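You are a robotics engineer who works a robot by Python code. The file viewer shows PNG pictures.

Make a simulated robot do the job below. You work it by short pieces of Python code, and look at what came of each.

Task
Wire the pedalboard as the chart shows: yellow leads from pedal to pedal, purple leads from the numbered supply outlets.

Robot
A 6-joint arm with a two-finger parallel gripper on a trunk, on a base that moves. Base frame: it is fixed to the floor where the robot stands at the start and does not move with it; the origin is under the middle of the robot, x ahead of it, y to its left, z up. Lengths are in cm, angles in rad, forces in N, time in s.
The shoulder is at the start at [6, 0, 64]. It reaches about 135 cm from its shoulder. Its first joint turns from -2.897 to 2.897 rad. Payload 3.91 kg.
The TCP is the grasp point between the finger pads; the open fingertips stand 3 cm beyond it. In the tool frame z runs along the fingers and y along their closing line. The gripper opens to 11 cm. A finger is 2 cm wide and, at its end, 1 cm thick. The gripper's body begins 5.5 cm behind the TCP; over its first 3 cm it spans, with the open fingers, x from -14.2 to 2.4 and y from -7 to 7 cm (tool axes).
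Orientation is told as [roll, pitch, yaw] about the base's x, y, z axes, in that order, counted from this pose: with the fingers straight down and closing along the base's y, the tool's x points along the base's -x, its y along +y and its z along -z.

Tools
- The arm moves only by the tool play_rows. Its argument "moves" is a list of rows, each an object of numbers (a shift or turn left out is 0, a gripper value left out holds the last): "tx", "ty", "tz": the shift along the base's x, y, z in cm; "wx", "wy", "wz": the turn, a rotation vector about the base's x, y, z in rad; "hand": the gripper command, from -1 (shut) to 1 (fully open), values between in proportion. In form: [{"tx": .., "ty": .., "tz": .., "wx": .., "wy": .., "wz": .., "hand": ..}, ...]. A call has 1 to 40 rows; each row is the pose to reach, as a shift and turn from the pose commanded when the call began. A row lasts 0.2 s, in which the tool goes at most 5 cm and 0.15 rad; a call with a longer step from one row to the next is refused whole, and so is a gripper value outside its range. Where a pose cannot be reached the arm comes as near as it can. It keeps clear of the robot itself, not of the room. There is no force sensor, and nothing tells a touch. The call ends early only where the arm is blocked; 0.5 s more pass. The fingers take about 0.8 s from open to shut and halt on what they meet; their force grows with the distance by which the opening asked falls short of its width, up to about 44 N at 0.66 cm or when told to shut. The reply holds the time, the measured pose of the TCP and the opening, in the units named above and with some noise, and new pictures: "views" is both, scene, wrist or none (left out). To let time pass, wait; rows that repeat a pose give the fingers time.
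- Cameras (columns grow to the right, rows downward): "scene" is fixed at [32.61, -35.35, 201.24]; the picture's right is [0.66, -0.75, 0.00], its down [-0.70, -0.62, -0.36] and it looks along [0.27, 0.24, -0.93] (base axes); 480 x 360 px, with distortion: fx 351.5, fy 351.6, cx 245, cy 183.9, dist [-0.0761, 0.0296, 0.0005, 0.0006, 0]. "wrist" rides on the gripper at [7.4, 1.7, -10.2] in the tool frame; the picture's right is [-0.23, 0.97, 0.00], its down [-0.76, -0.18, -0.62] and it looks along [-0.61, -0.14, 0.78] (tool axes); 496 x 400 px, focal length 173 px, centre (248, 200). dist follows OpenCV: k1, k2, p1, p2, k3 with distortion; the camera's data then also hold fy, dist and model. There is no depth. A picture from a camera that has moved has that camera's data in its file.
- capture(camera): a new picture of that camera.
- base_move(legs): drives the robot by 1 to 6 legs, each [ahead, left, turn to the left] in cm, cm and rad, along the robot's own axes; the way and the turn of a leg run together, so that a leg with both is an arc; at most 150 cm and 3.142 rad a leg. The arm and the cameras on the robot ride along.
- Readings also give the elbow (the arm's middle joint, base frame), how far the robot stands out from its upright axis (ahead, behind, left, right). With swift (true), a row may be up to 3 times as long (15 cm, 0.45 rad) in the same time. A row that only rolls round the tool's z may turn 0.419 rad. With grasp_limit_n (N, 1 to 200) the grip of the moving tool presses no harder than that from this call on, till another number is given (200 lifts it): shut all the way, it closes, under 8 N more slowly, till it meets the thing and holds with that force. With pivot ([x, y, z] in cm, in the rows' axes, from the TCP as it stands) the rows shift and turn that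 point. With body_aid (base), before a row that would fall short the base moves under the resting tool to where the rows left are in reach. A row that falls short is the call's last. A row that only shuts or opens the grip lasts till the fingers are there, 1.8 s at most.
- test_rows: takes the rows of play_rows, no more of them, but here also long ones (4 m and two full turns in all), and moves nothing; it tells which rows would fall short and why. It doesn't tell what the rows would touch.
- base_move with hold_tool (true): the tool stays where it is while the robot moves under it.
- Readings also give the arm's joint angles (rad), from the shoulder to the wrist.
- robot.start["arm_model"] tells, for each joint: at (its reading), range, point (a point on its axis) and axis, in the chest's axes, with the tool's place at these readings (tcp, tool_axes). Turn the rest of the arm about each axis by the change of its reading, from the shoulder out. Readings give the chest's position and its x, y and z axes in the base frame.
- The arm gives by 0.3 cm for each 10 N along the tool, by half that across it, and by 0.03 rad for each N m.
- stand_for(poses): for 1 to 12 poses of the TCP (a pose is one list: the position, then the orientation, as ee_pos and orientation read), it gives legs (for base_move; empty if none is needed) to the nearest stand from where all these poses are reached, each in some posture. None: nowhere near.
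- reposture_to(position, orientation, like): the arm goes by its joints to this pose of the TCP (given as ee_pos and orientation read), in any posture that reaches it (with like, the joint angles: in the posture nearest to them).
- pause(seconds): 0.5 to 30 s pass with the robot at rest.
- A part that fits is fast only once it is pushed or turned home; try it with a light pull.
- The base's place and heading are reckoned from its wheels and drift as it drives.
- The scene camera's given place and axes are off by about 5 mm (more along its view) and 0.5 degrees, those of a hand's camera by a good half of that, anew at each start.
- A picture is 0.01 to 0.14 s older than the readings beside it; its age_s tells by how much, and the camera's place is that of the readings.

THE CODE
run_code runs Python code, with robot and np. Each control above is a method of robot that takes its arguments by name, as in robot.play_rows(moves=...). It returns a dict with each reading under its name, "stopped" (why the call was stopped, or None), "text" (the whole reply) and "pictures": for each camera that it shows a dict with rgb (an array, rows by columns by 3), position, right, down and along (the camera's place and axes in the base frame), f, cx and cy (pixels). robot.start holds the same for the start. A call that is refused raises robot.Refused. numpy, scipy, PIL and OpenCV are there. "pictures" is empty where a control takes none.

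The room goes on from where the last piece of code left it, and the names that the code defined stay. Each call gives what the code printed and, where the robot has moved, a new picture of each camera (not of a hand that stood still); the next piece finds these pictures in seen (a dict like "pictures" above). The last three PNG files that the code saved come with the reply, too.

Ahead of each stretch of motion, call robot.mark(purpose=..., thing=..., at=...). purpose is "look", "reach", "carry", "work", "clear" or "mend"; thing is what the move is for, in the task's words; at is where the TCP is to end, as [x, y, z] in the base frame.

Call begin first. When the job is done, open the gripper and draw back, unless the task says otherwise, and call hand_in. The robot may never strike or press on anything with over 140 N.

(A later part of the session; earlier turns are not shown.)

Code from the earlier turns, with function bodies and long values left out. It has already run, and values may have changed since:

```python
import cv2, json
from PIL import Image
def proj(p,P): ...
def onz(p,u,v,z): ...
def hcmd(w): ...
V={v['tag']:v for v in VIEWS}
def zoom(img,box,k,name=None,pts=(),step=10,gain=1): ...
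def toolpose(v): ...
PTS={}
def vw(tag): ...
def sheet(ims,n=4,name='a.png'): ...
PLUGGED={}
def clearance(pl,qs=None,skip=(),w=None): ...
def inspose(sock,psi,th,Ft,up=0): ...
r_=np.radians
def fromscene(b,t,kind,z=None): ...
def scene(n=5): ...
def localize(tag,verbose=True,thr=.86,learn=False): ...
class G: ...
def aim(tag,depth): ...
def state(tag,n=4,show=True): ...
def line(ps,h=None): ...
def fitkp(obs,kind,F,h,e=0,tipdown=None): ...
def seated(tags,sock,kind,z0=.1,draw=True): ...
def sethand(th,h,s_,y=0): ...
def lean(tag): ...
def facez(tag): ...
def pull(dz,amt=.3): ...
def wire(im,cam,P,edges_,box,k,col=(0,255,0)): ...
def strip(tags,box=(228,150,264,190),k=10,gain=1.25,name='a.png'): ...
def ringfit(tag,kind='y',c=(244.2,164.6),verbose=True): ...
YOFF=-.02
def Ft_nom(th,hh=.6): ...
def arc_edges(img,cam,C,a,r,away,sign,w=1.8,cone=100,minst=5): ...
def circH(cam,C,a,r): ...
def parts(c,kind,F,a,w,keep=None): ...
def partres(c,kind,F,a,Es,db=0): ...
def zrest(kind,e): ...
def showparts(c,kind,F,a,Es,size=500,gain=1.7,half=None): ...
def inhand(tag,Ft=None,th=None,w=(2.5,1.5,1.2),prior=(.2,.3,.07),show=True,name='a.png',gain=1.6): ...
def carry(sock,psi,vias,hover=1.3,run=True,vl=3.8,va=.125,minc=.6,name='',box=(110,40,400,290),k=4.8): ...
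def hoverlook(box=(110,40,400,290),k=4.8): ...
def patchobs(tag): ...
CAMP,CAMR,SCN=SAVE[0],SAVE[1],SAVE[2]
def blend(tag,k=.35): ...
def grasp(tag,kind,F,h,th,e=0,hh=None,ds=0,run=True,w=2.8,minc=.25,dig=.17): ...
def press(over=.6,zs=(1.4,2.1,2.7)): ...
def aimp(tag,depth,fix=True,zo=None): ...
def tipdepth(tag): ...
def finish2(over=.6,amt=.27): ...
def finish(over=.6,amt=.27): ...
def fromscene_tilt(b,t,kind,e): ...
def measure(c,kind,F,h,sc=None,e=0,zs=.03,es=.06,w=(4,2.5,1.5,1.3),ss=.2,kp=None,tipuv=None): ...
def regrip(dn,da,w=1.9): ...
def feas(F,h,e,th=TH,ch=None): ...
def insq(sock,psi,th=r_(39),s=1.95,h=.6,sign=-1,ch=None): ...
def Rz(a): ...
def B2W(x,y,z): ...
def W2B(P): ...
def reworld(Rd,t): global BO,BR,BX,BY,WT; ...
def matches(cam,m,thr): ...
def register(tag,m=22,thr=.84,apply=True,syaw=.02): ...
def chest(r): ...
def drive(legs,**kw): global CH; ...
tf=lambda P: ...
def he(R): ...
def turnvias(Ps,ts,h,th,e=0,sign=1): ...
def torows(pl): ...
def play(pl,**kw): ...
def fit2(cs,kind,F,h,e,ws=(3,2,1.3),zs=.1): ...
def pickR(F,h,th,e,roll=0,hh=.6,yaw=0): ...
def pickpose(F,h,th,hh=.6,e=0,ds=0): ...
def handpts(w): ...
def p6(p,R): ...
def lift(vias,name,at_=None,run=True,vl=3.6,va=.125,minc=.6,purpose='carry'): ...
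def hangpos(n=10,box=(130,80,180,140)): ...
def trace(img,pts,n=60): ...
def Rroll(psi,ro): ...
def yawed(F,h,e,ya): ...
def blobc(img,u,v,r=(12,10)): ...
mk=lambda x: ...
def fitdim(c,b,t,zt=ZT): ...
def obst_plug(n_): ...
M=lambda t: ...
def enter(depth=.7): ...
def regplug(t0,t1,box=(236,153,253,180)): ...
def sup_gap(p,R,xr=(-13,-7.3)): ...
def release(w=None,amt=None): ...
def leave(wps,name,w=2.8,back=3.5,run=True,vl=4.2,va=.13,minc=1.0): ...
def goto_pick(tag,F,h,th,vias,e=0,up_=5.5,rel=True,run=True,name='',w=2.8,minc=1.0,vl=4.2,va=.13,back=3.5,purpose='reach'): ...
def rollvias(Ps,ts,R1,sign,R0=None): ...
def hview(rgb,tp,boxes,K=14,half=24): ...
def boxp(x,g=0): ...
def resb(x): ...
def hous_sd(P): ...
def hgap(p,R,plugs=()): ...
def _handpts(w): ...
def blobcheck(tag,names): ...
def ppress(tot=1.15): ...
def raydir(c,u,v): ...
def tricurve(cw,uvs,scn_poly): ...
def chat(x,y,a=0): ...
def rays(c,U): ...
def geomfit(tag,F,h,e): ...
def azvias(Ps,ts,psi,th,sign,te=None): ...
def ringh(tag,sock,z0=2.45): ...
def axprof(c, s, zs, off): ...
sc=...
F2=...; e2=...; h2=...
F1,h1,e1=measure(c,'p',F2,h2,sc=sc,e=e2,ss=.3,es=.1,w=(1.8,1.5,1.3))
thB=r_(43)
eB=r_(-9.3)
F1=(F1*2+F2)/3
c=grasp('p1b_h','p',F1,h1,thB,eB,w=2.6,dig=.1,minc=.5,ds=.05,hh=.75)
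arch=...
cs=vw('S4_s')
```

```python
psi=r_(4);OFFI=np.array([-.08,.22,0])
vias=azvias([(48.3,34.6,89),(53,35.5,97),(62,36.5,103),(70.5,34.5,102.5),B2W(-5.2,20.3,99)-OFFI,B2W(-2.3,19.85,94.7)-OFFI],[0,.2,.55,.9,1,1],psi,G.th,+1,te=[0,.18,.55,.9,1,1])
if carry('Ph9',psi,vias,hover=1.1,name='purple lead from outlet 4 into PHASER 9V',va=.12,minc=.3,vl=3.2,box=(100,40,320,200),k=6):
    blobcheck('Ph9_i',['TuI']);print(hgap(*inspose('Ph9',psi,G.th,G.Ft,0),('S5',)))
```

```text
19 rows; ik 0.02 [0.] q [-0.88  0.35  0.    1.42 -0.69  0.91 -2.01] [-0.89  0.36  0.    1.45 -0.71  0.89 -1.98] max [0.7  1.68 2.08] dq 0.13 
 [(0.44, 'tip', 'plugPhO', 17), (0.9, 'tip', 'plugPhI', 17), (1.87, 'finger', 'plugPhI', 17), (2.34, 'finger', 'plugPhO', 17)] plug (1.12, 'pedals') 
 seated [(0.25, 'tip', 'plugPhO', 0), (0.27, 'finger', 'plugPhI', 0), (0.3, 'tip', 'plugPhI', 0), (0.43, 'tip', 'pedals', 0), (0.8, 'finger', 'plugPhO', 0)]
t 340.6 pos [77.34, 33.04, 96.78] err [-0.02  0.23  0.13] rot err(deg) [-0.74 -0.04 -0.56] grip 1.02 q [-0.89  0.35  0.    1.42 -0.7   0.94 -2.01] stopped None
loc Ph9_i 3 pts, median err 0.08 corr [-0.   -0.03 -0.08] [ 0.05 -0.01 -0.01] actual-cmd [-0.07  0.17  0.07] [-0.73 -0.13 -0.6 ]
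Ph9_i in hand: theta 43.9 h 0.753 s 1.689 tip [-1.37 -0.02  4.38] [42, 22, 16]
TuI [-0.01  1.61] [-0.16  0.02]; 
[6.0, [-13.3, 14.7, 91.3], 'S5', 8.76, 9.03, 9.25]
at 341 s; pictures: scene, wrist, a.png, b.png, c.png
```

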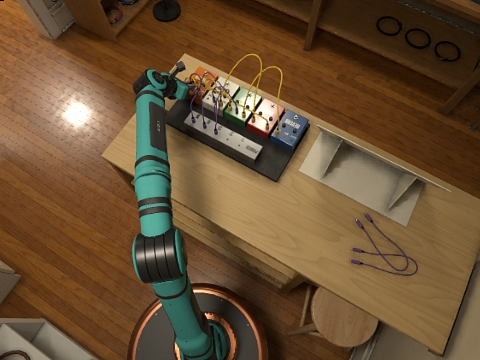

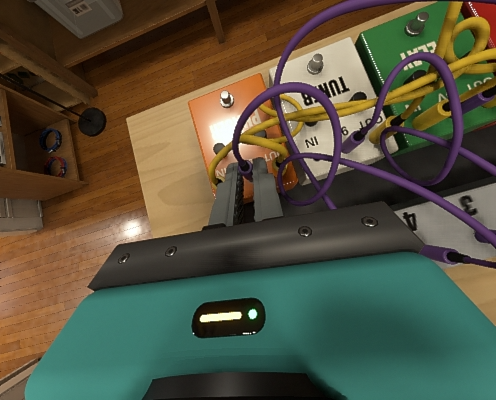

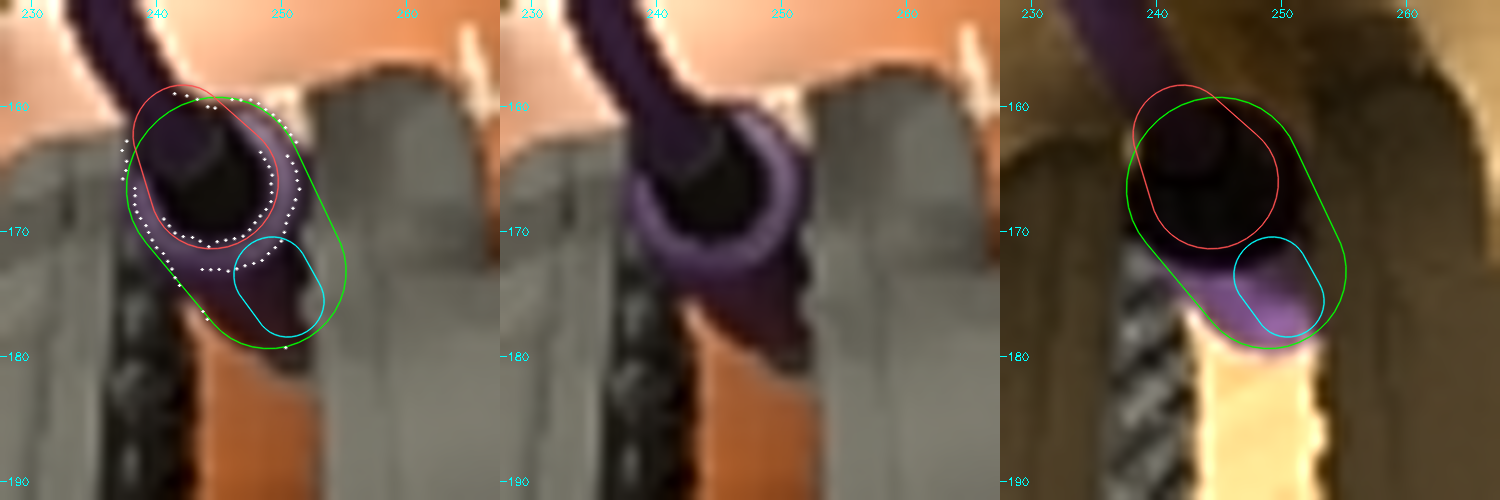

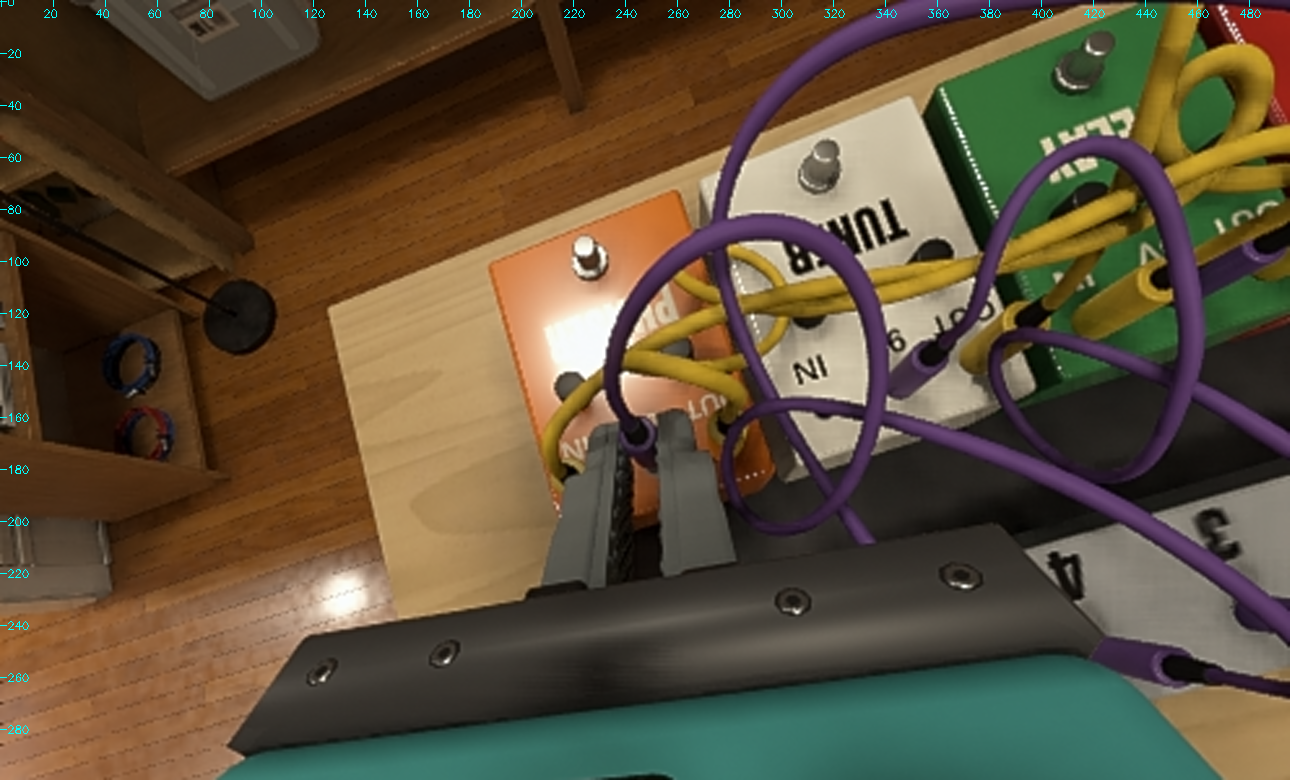

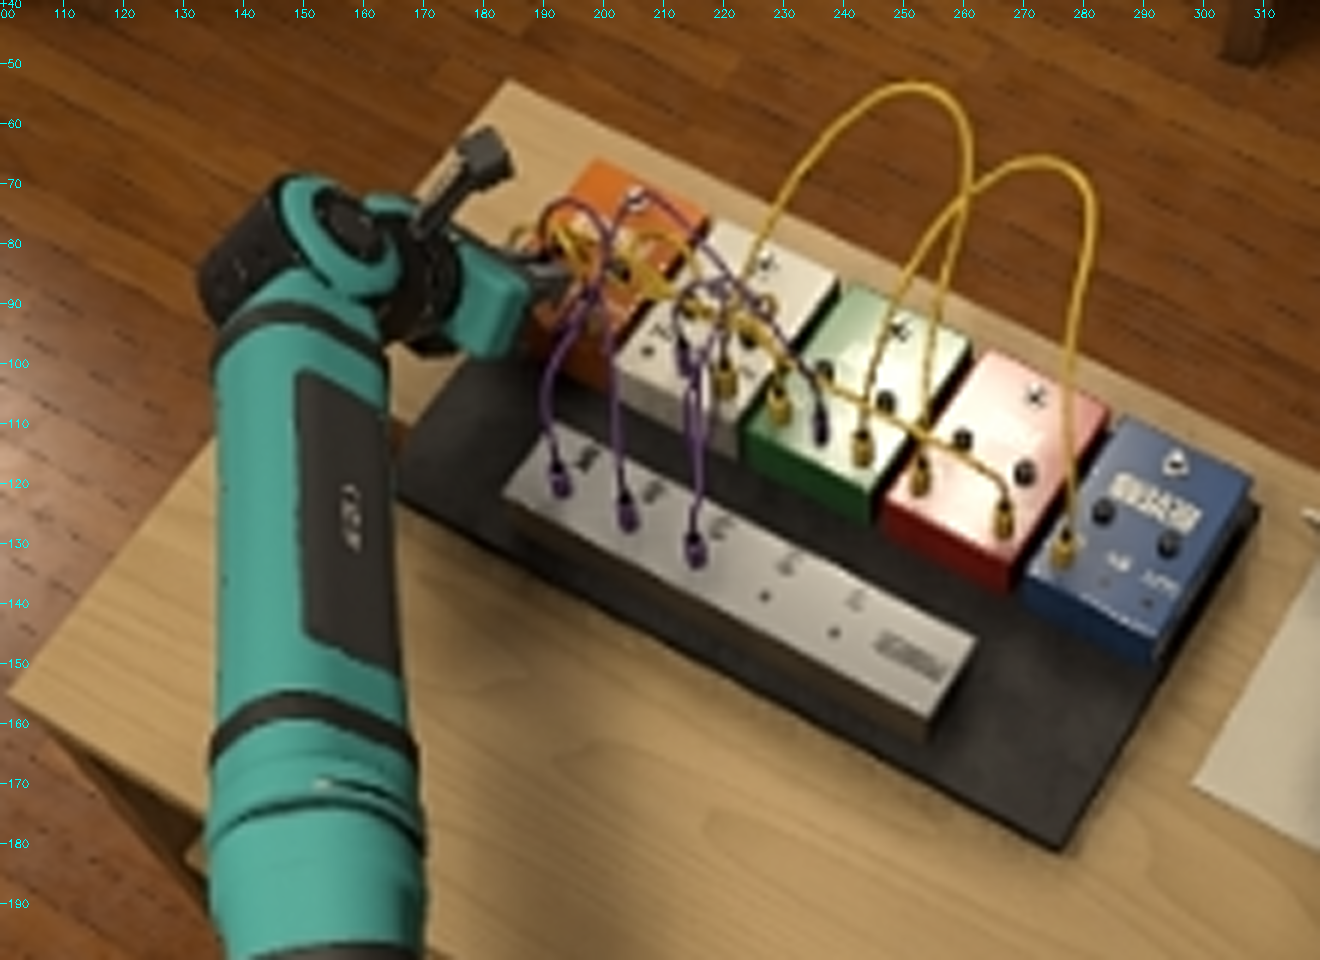

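```python
def sockdraw(tag,s,rad=(.3,.38),half=14,K=30,gain=1.6):
    c=vw(tag);u=proj(c,PTS[s])[0];x0,y0=int(u[0])-half,int(u[1])-half
    im=cv2.resize(np.clip(c['rgb'][y0:y0+2*half,x0:x0+2*half].astype(float)*gain,0,255).astype(np.uint8),None,fx=K,fy=K,interpolation=cv2.INTER_CUBIC)
    t=np.linspace(0,2*np.pi,40)
    for r in rad:
        for U in(proj(c,PTS[s]+r*np.c_[np.cos(t),np.sin(t),0*t])-[x0,y0]+.5)*K: cv2.circle(im,tuple(U.astype(int)),2,(0,255,0),-1)
    return im
Image.fromarray(np.hstack([sockdraw('Ph9_i','Ph9',K=24),sockdraw('De9_i','Fu9',K=24)])).save('a.png')
```

```text
at 341 s; pictures: a.png
```

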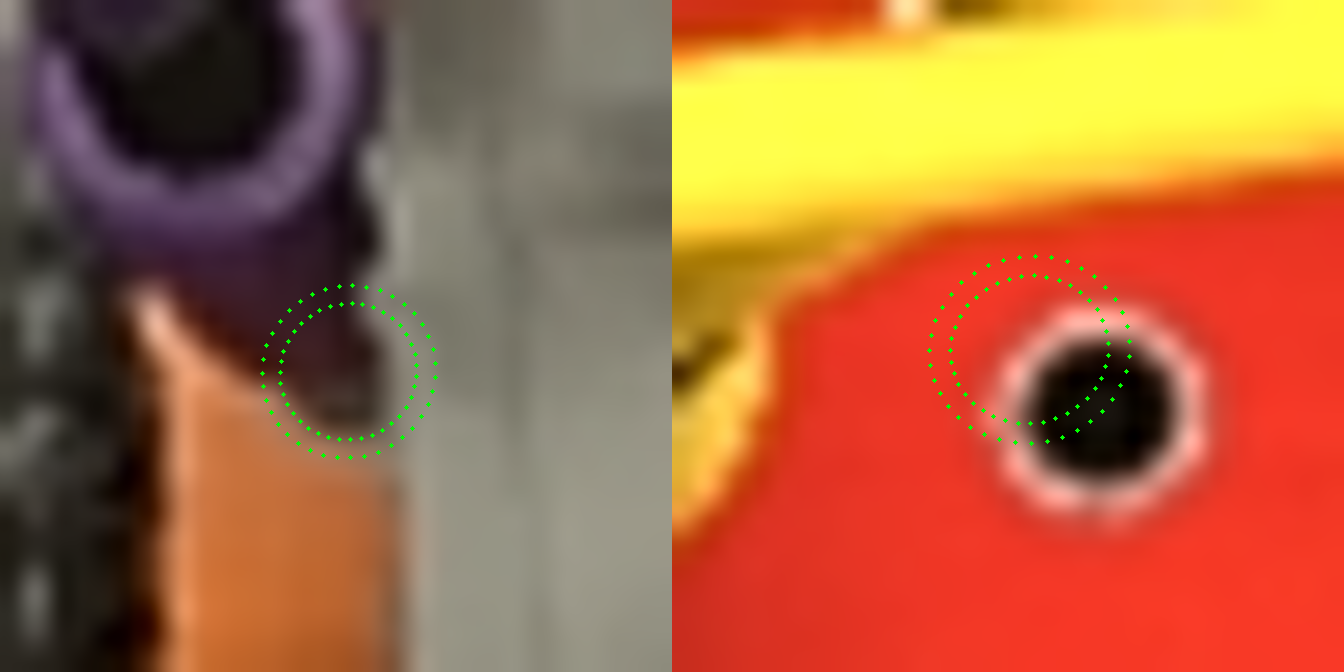

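```python
sethand(43.9,.745,1.84,YOFF)
dz=enter(.5);print(regplug('Ph9_i','Ph9_j'))
```

```text
tip-socket at hover [ 0.06 -0.13  1.13]
t 342.1 pos [77.38, 33.04, 95.32] err [0.07 0.16 0.35] rot err(deg) [-0.72 -0.23 -0.53] grip 1.02 q [-0.89  0.35  0.    1.44 -0.72  0.91 -1.98] stopped None
localize: too few ['Tun2', 'S4t']
Ph9_j tip-socket [ 0.09  0.08 -0.26] face over top 0.69
held back by 0.24
[[-0.08  0.12]
 [ 0.    0.01]]
at 342 s; pictures: scene, wrist
```

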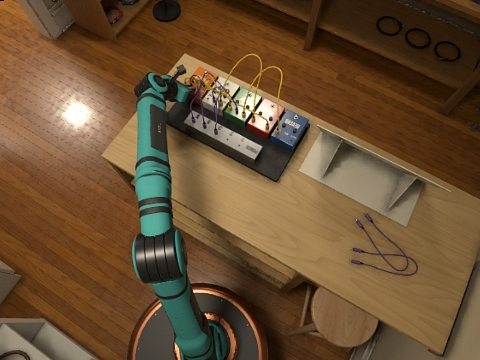

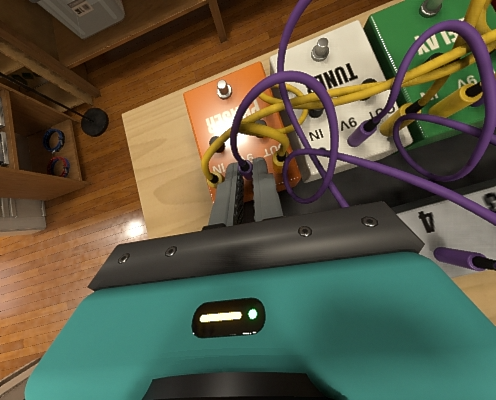

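```python
_loc=localize
def localize(tag,verbose=True,thr=.86,learn=False):
    for t in(thr,.78,.7):
        r=_loc(tag,verbose,t,learn and t==thr)
        if np.abs(r[0]-toolpose(V[tag])[0]).max()>1e-9: break
    return r
localize('Ph9_j')
dz=ppress(1.1)
zoom(vw('Ph9_k')['rgb'],(190,110,320,220),9,'b.png',step=10)
ims=seated(['Ph9_i'],'S4','p');r=ringh('Ph9_i','S4',2.5);print(r[:2]);ims2=seated(['Ph9_i'],'Tu9','p');print(ringh('Ph9_i','Tu9',2.5)[:2]);sheet(ims+[r[2]]+ims2,3)
```

```text
localize: too few ['Tun2', 'S4t']
localize: too few ['Tun2', 'S4t']
loc Ph9_j 4 pts, median err 0.1 corr [-0.07 -0.1  -0.02] [-0.01 -0.02 -0.05] actual-cmd [-0.06  0.14  0.34] [-0.73 -0.29 -0.6 ]
t 343.2 pos [77.36, 33.05, 94.73] err [0.05 0.17 0.86] rot err(deg) [-0.68 -0.85 -0.53] grip 1.02 q [-0.89  0.35  0.    1.46 -0.73  0.89 -1.96] stopped None
localize: too few ['Tun2', 'S4t']
loc Ph9_k 3 pts, median err 0.06 corr [-0.06 -0.07 -0.08] [ 0.03 -0.   -0.08] actual-cmd [-0.11  0.12  0.8 ] [-0.63 -0.92 -0.61]
Ph9_k tip-socket [ 0.02 -0.03 -0.89] face over top 0.06
went down 0.62 deflection 0.68 [[0.03, 0.04], [0.0, -0.03]]
S4 face over top 0.4 rear over top 2.54
(0.05, [94, 25, 15])
Tu9 face over top -0.06 rear over top 2.58
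(-0.02, [78, 23, 14])
at 343 s; pictures: scene, wrist, b.png, a.png
```

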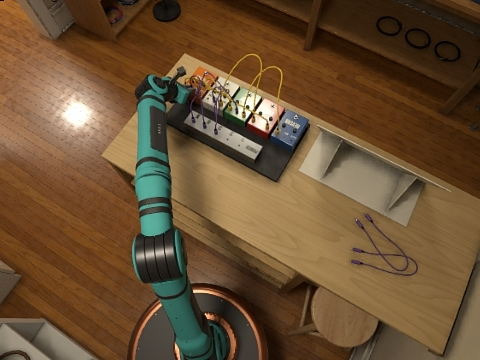

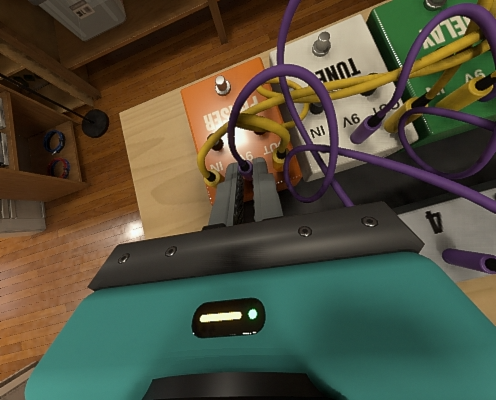

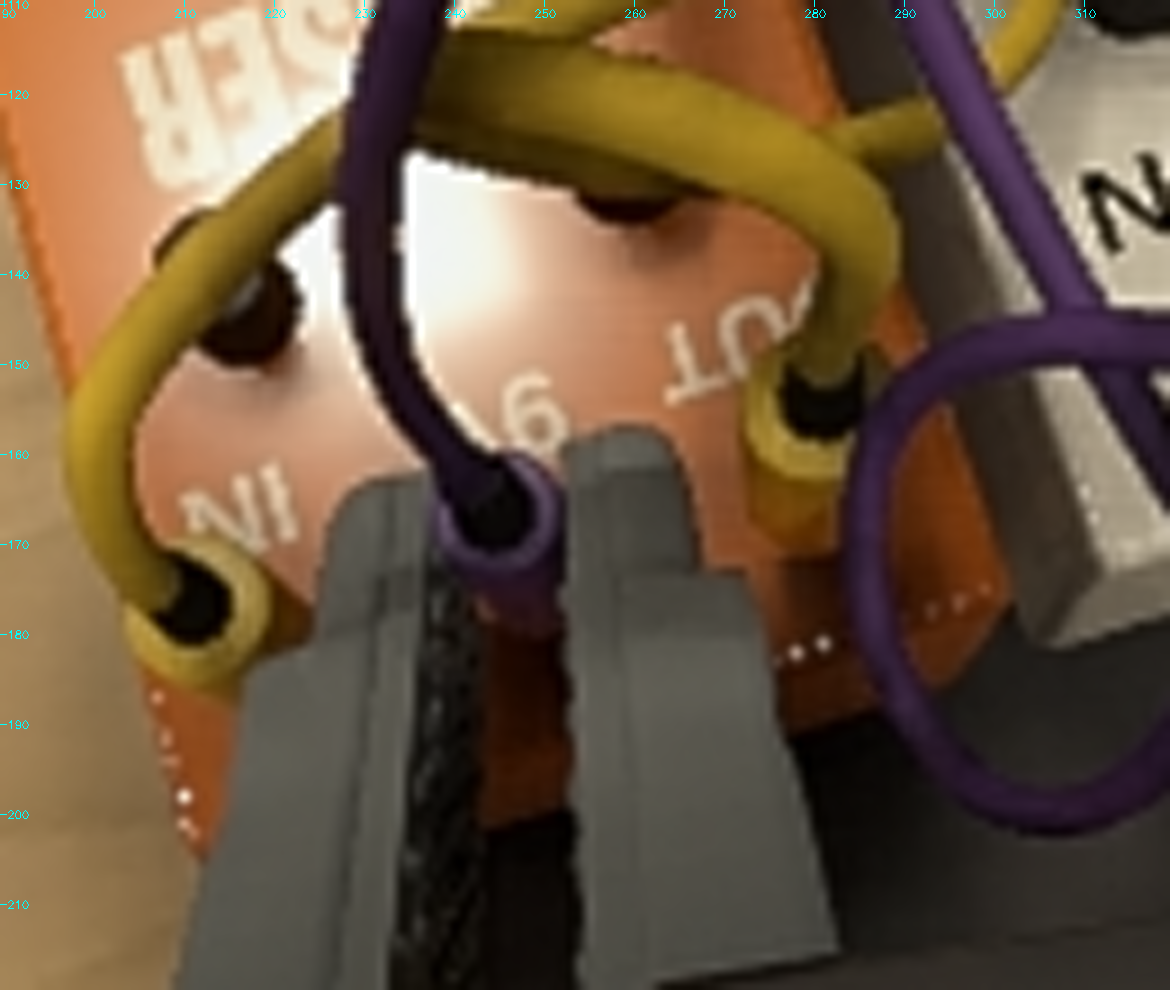

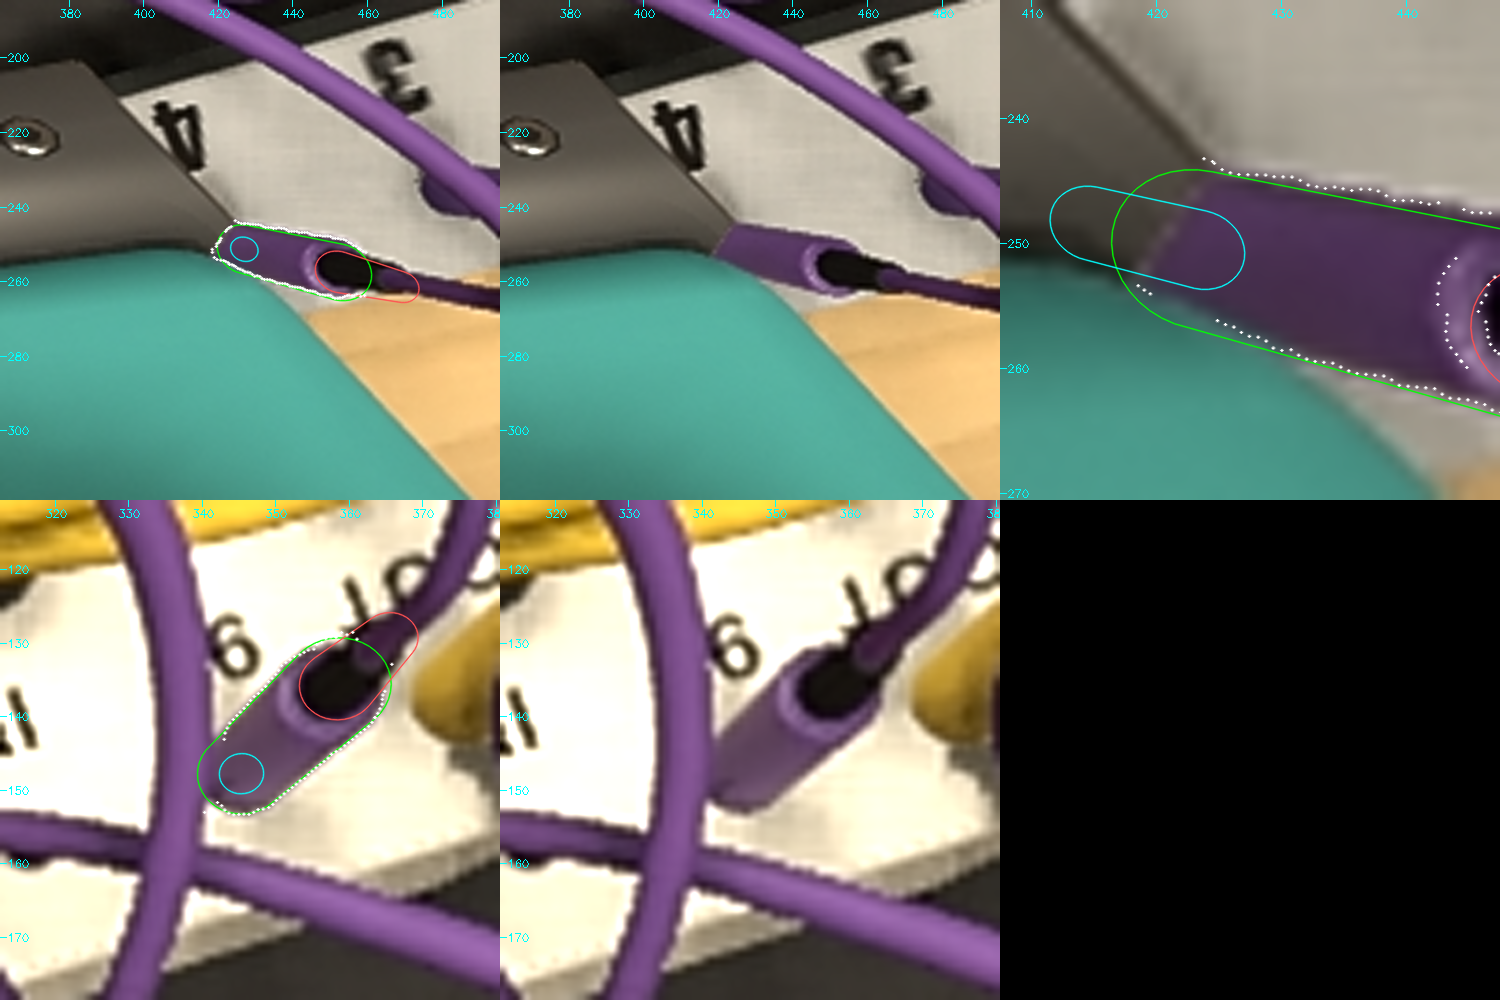

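```python
mv=pull(dz,.26);print(regplug('Ph9_k','Ph9_m'))
print(seated(['Ph9_m'],'S4','p') and ringh('Ph9_m','S4',2.5)[:2])
sc=scene(12)
P45=[]
for b,t in(((372,221),(364.5,212)),((362.5,227.5),(355.5,218)),((363,250.5),(351,248.5)),((361.5,262.5),(350,260.5))):
    F0,h0=fromscene(b,t,'p');F,h,e=fit2([sc],'p',F0,h0,0,zs=.02);P45.append((F,h))
zoom(sc['rgb'],(368,240,420,280),24,'c.png',step=5)
for F,h in P45:
    pg,Rg=pickpose(F,h,r_(46),.72);q=feas(F,h,0,r_(46));print(q,clearance([(pg,Rg,hcmd(2.6))],[q])[1:5])
```

```text
t 344.0 pos [77.41, 33.07, 94.75] err [ 0.1   0.19 -0.06] rot err(deg) [-0.97 -0.18 -0.71] grip 1.02 q [-0.89  0.35  0.    1.45 -0.72  0.9  -1.97] stopped None
loc Ph9_m 3 pts, median err 0.07 corr [-0.03 -0.1  -0.05] [ 0.02 -0.02 -0.05] actual-cmd [-0.04  0.16 -0.1 ] [-0.92 -0.15 -0.72]
Ph9_m tip-socket [ 0.02 -0.03 -0.88] face over top 0.07
pull: plug rose by 0.014 of 0.26
[[ 0.01 -0.02]
 [-0.01 -0.01]]
S4 face over top -0.04 rear over top 2.43
(-0.0, [141, 18, 13])
len 3.93 of 4.47 F [ 84.79 -44.09  85.6 ] heading 75.9
F [ 84.69 -44.08  85.55] board [ -9.15 -57.36  85.55] heading 73.7 elev -1.0 over rest 0.0 [30]
len 3.94 of 4.47 F [ 80.91 -42.94  85.6 ] heading 72.6
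F [ 80.69 -43.05  85.55] board [-12.9  -55.59  85.55] heading 74.7 elev -2.7 over rest 0.0 [30]
len 4.04 of 4.47 F [ 71.84 -47.84  85.6 ] heading 121.1
F [ 71.84 -47.84  85.6 ] board [-22.48 -58.64  85.6 ] heading 116.9 elev 1.1 over rest 0.0 [32]
len 3.83 of 4.47 F [ 68.31 -49.82  85.6 ] heading 120.8
F [ 68.27 -49.74  85.63] board [-26.35 -59.84  85.63] heading 116.7 elev 1.8 over rest 0.0 [32]
[ 0.44  0.29  0.    1.68  0.77  1.39 -1.96] [(1.56, 'finger', 'table', 0), (1.98, 'tip', 'gusset', 0), (2.62, 'finger', 'gusset', 0), (3.24, 'palm', 'gusset', 0)]
[ 0.45  0.23  0.    1.76  0.77  1.39 -1.99] [(1.56, 'finger', 'table', 0), (3.46, 'camera', 'table', 0), (4.97, 'tip', 'gusset', 0), (5.19, 'palm', 'table', 0)]
[ 0.47  0.3   0.    1.66  0.44  1.82 -2.54] [(1.61, 'finger', 'table', 0), (3.51, 'camera', 'table', 0), (5.24, 'palm', 'table', 0), (8.6, 'wrist', 'table', 0)]
[ 0.52  0.27  0.    1.71  0.41  1.82 -2.59] [(1.64, 'finger', 'table', 0), (3.54, 'camera', 'table', 0), (5.27, 'palm', 'table', 0), (8.63, 'wrist', 'table', 0)]
at 344 s; pictures: scene, wrist, a.png, c.png
```

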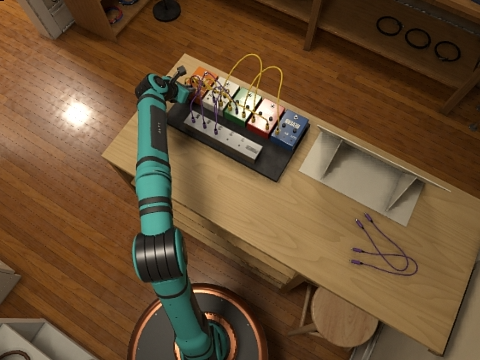

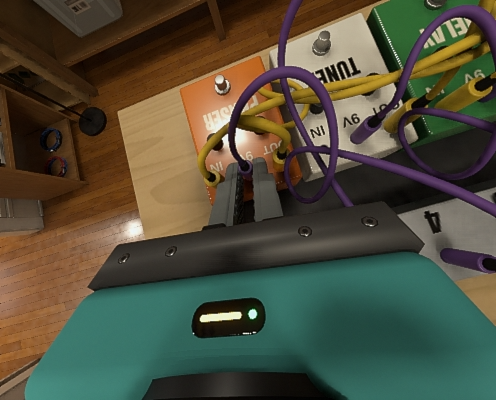

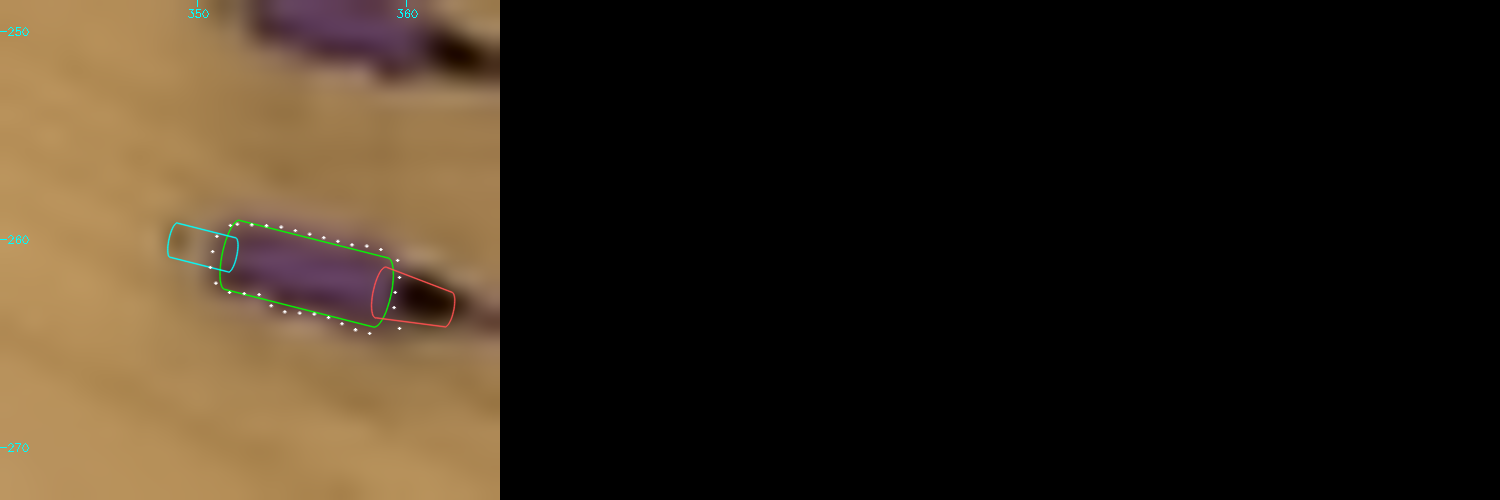

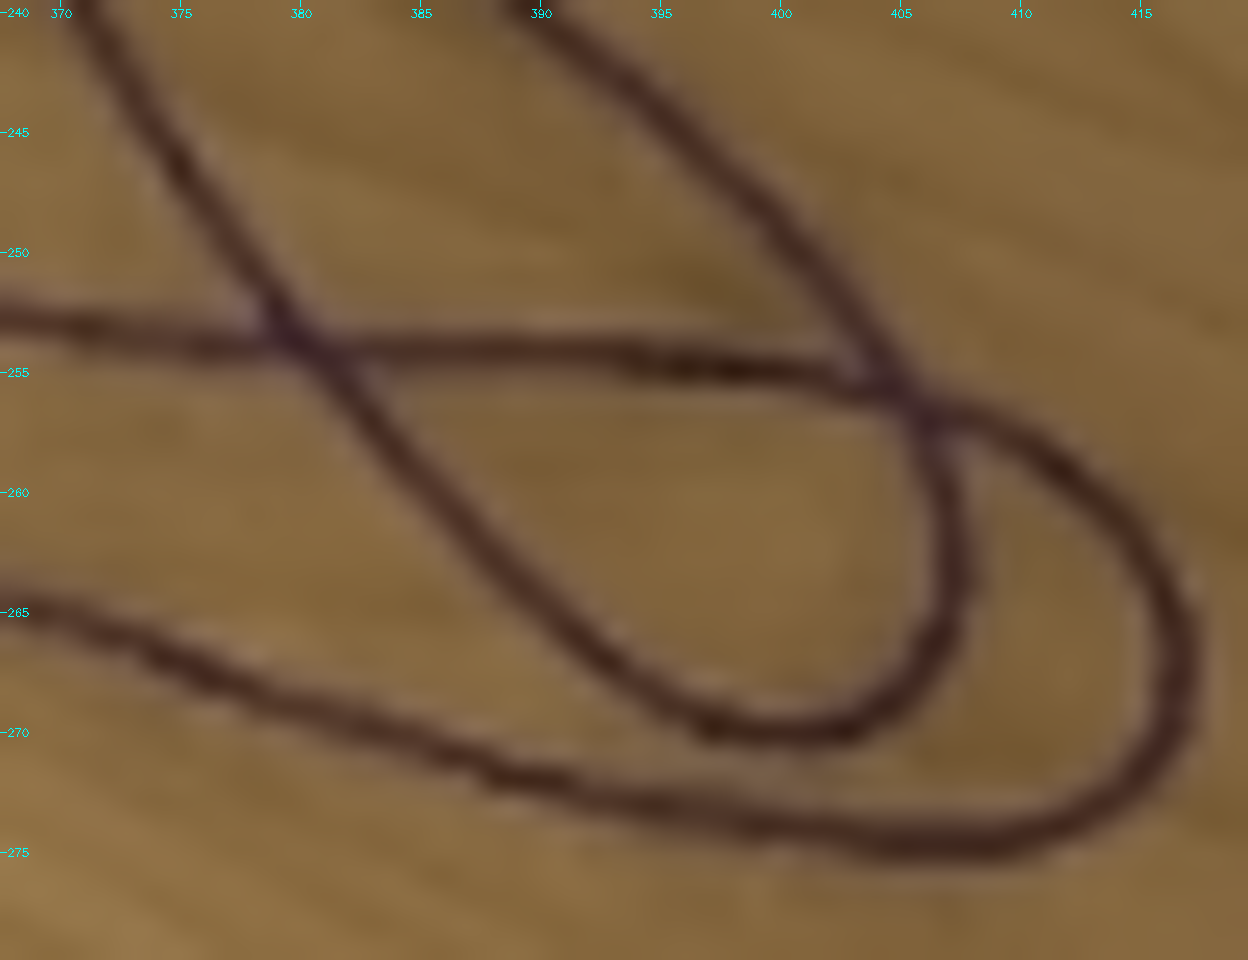

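```python
PLUGGED['Ph9']='p';G.rw=1.6;G.amt=.22
F4,h4=P45[1][0],r_(74);th4=r_(44)
vias=turnvias([(69,33,103),(59,24,107.5),(59,-5,108),(70,-35,105),(78,-44,99)],[0,.1,.4,.8,.97],h4,th4,0,-1)
c=goto_pick('p4b_h',F4,h4,th4,vias,w=2.6,name='purple lead for outlet 1',back=4,va=.13,up_=6,vl=4.4)
if c:
    sc=scene(8);zoom(sc['rgb'],(160,40,440,300),4.4,'c.png');zoom(c['rgb'],(0,0,496,300),2.6,'b.png',step=20)
    F1,h1,e1=measure(c,'p',F4,h4,e=r_(-1),ss=.4,es=.04,w=(6,4,2.5,1.5,1.3))
```

```text
29 rows; ik 0.01 [0.] q [ 0.47  0.2   0.    1.69  0.79  1.47 -1.93] [ 0.46  0.23  0.    1.77  0.8   1.39 -2.  ] max [0.79 1.66 1.99] min q6 0.88 dq 0.12 
 [(5.25, 'housing', 'chart', 23), (5.79, 'tip', 'table', 24), (7.46, 'finger', 'table', 24), (7.67, 'tip', 'gusset', 24)] 
 at grasp [(-0.05, 'tip', 'table', 0), (1.62, 'finger', 'table', 0), (3.06, 'camera', 'table', 0), (5.05, 'tip', 'gusset', 0), (5.06, 'palm', 'table', 0)]
t 350.4 pos [79.65, -46.66, 93.86] err [-0.17 -0.04  0.26] rot err(deg) [-0.15  0.29  0.73] grip 2.52 q [ 0.46  0.2   0.    1.7   0.78  1.48 -1.93] stopped None
fit F [ 80.9  -42.95  85.66] heading 75.1 elev 2.3 over rest 0.01 along shift 0.16 [76, 0, 16] []
at 350 s; pictures: scene, wrist, c.png, b.png, a.png
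```

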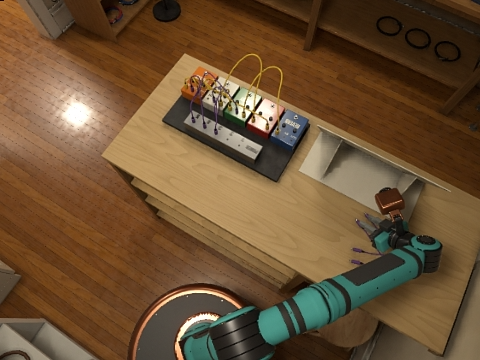

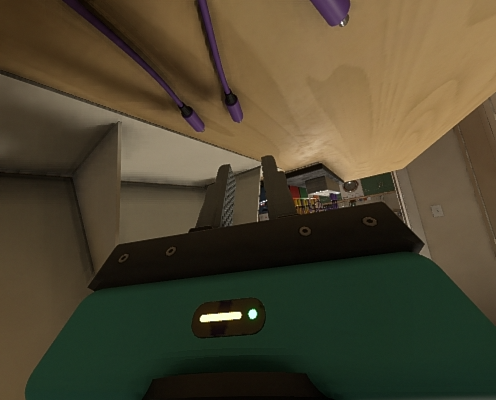

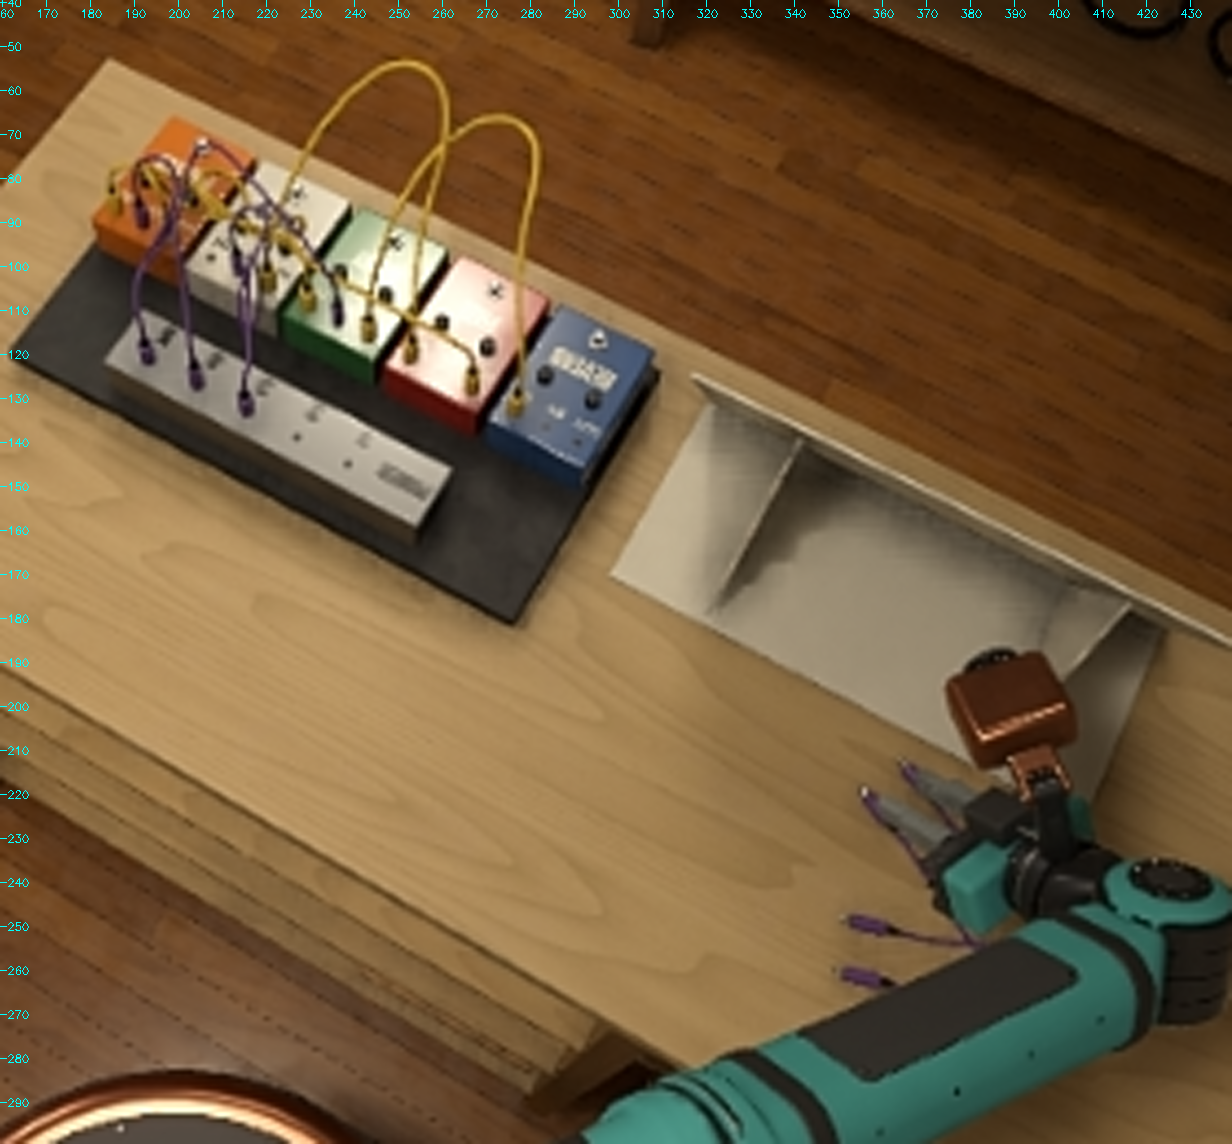

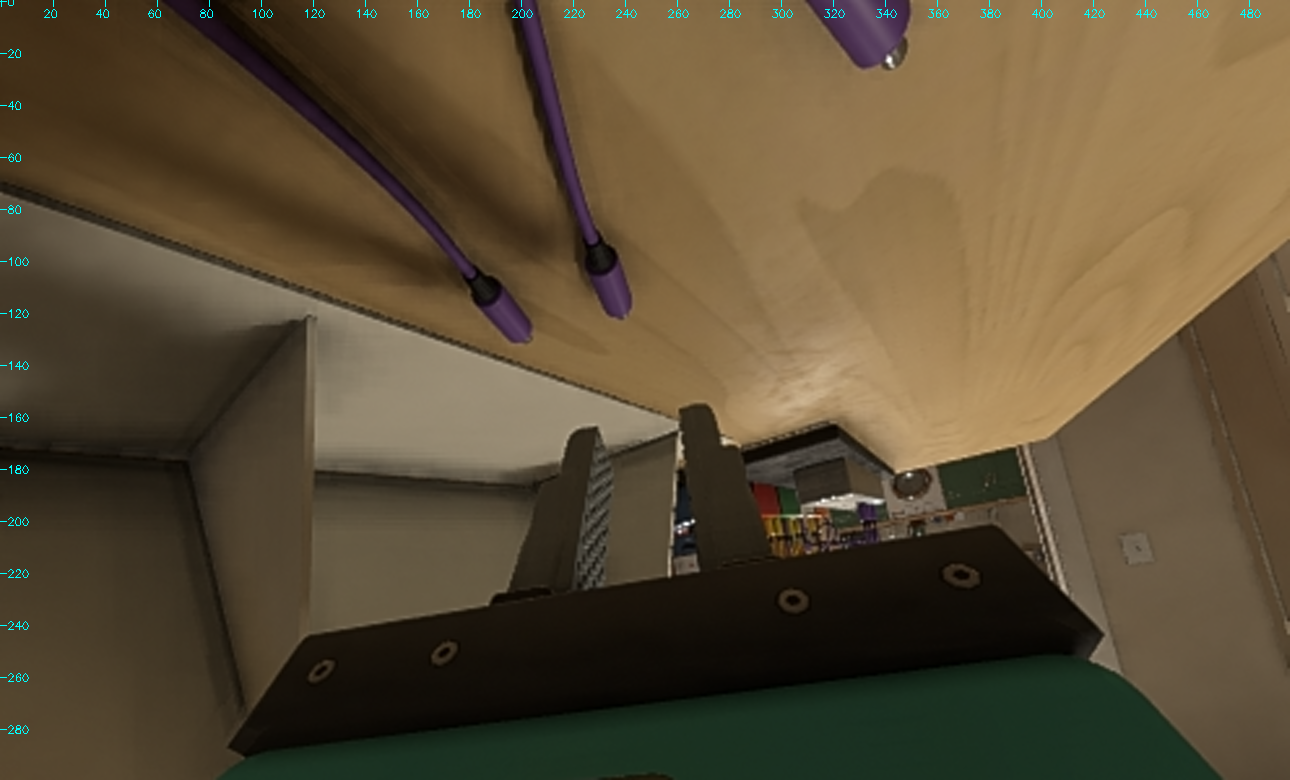

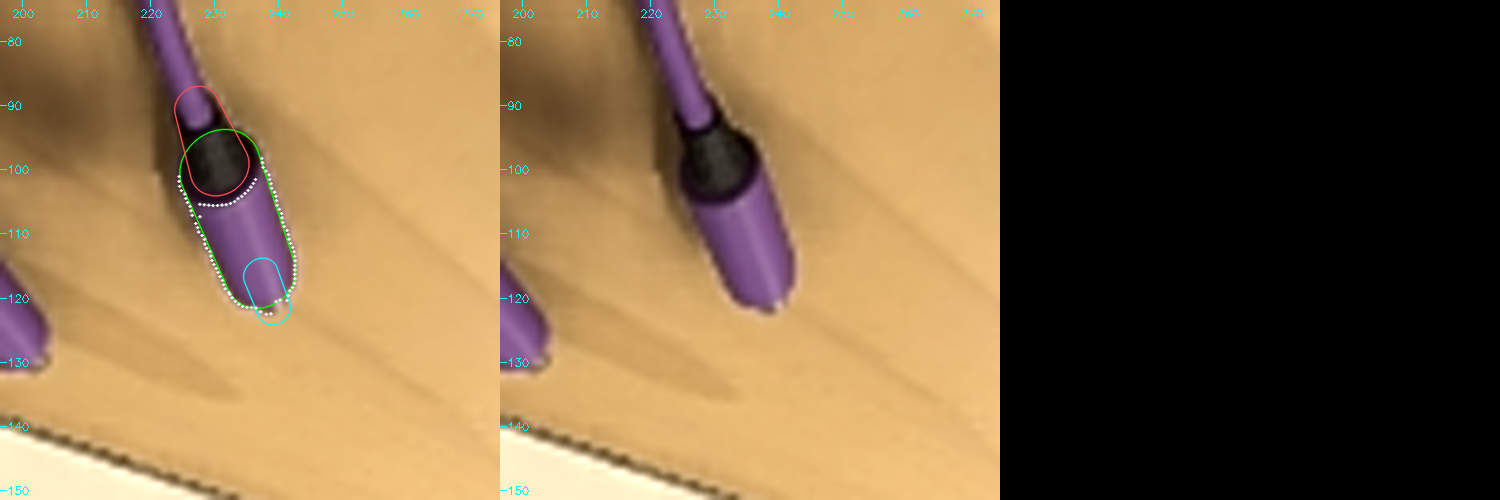

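```python
XS=[onz(SCN,380,254,85.3),onz(SCN,405.5,256.3,85.3)];print(XS)
hits=[]
for t in V:
    cc=vw(t)
    for i,X in enumerate(XS):
        d=(X-cc['position'])@np.array(cc['along'])
        if d<1: continue
        u=proj(cc,X)[0]
        if 5<u[0]<490 and 3<u[1]<230 and d<45: print(t,i,u.round(),round(d,1));hits.append((d,t,u))
hits.sort(key=lambda h:h[0]);ims=[]
for d,t,u in hits[:6]:
    hf=int(np.clip(500/d,14,60));x0,y0=int(max(0,min(496-2*hf,u[0]-hf))),int(max(0,u[1]-hf))
    ims.append(cv2.resize(np.clip(V[t]['rgb'][y0:y0+2*hf,x0:x0+2*hf]*1.5,0,255).astype(np.uint8),(480,480),interpolation=cv2.INTER_CUBIC))
while len(ims)<6: ims.append(np.zeros((480,480,3),np.uint8))
Image.fromarray(np.vstack([np.hstack(ims[:3]),np.hstack(ims[3:])])).save('a.png')
```

```text
[array([ 76.43, -55.75,  85.3 ]), array([ 81.43, -62.78,  85.3 ])]
y3a_h 0 [182. 185.] 33.7
y3a_h 1 [196. 189.] 42.3
y3a_g 0 [181. 199.] 32.8
y3a_g 1 [195. 201.] 41.4
y3a_c 0 [182. 200.] 32.9
y3a_c 1 [197. 202.] 41.5
y4b_h 0 [301. 143.] 32.3
y4b_h 1 [305. 152.] 40.2
y4b_hc 0 [308. 166.] 31.4
y4b_hc 1 [311. 168.] 39.2
y4a_h 0 [275. 146.] 33.2
y4a_h 1 [283. 153.] 41.2
y4a_hc 0 [282. 177.] 32.5
y4a_hc 1 [290. 178.] 40.4
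y4b2_h 0 [489. 176.] 39.7
at 350 s; pictures: a.png
```

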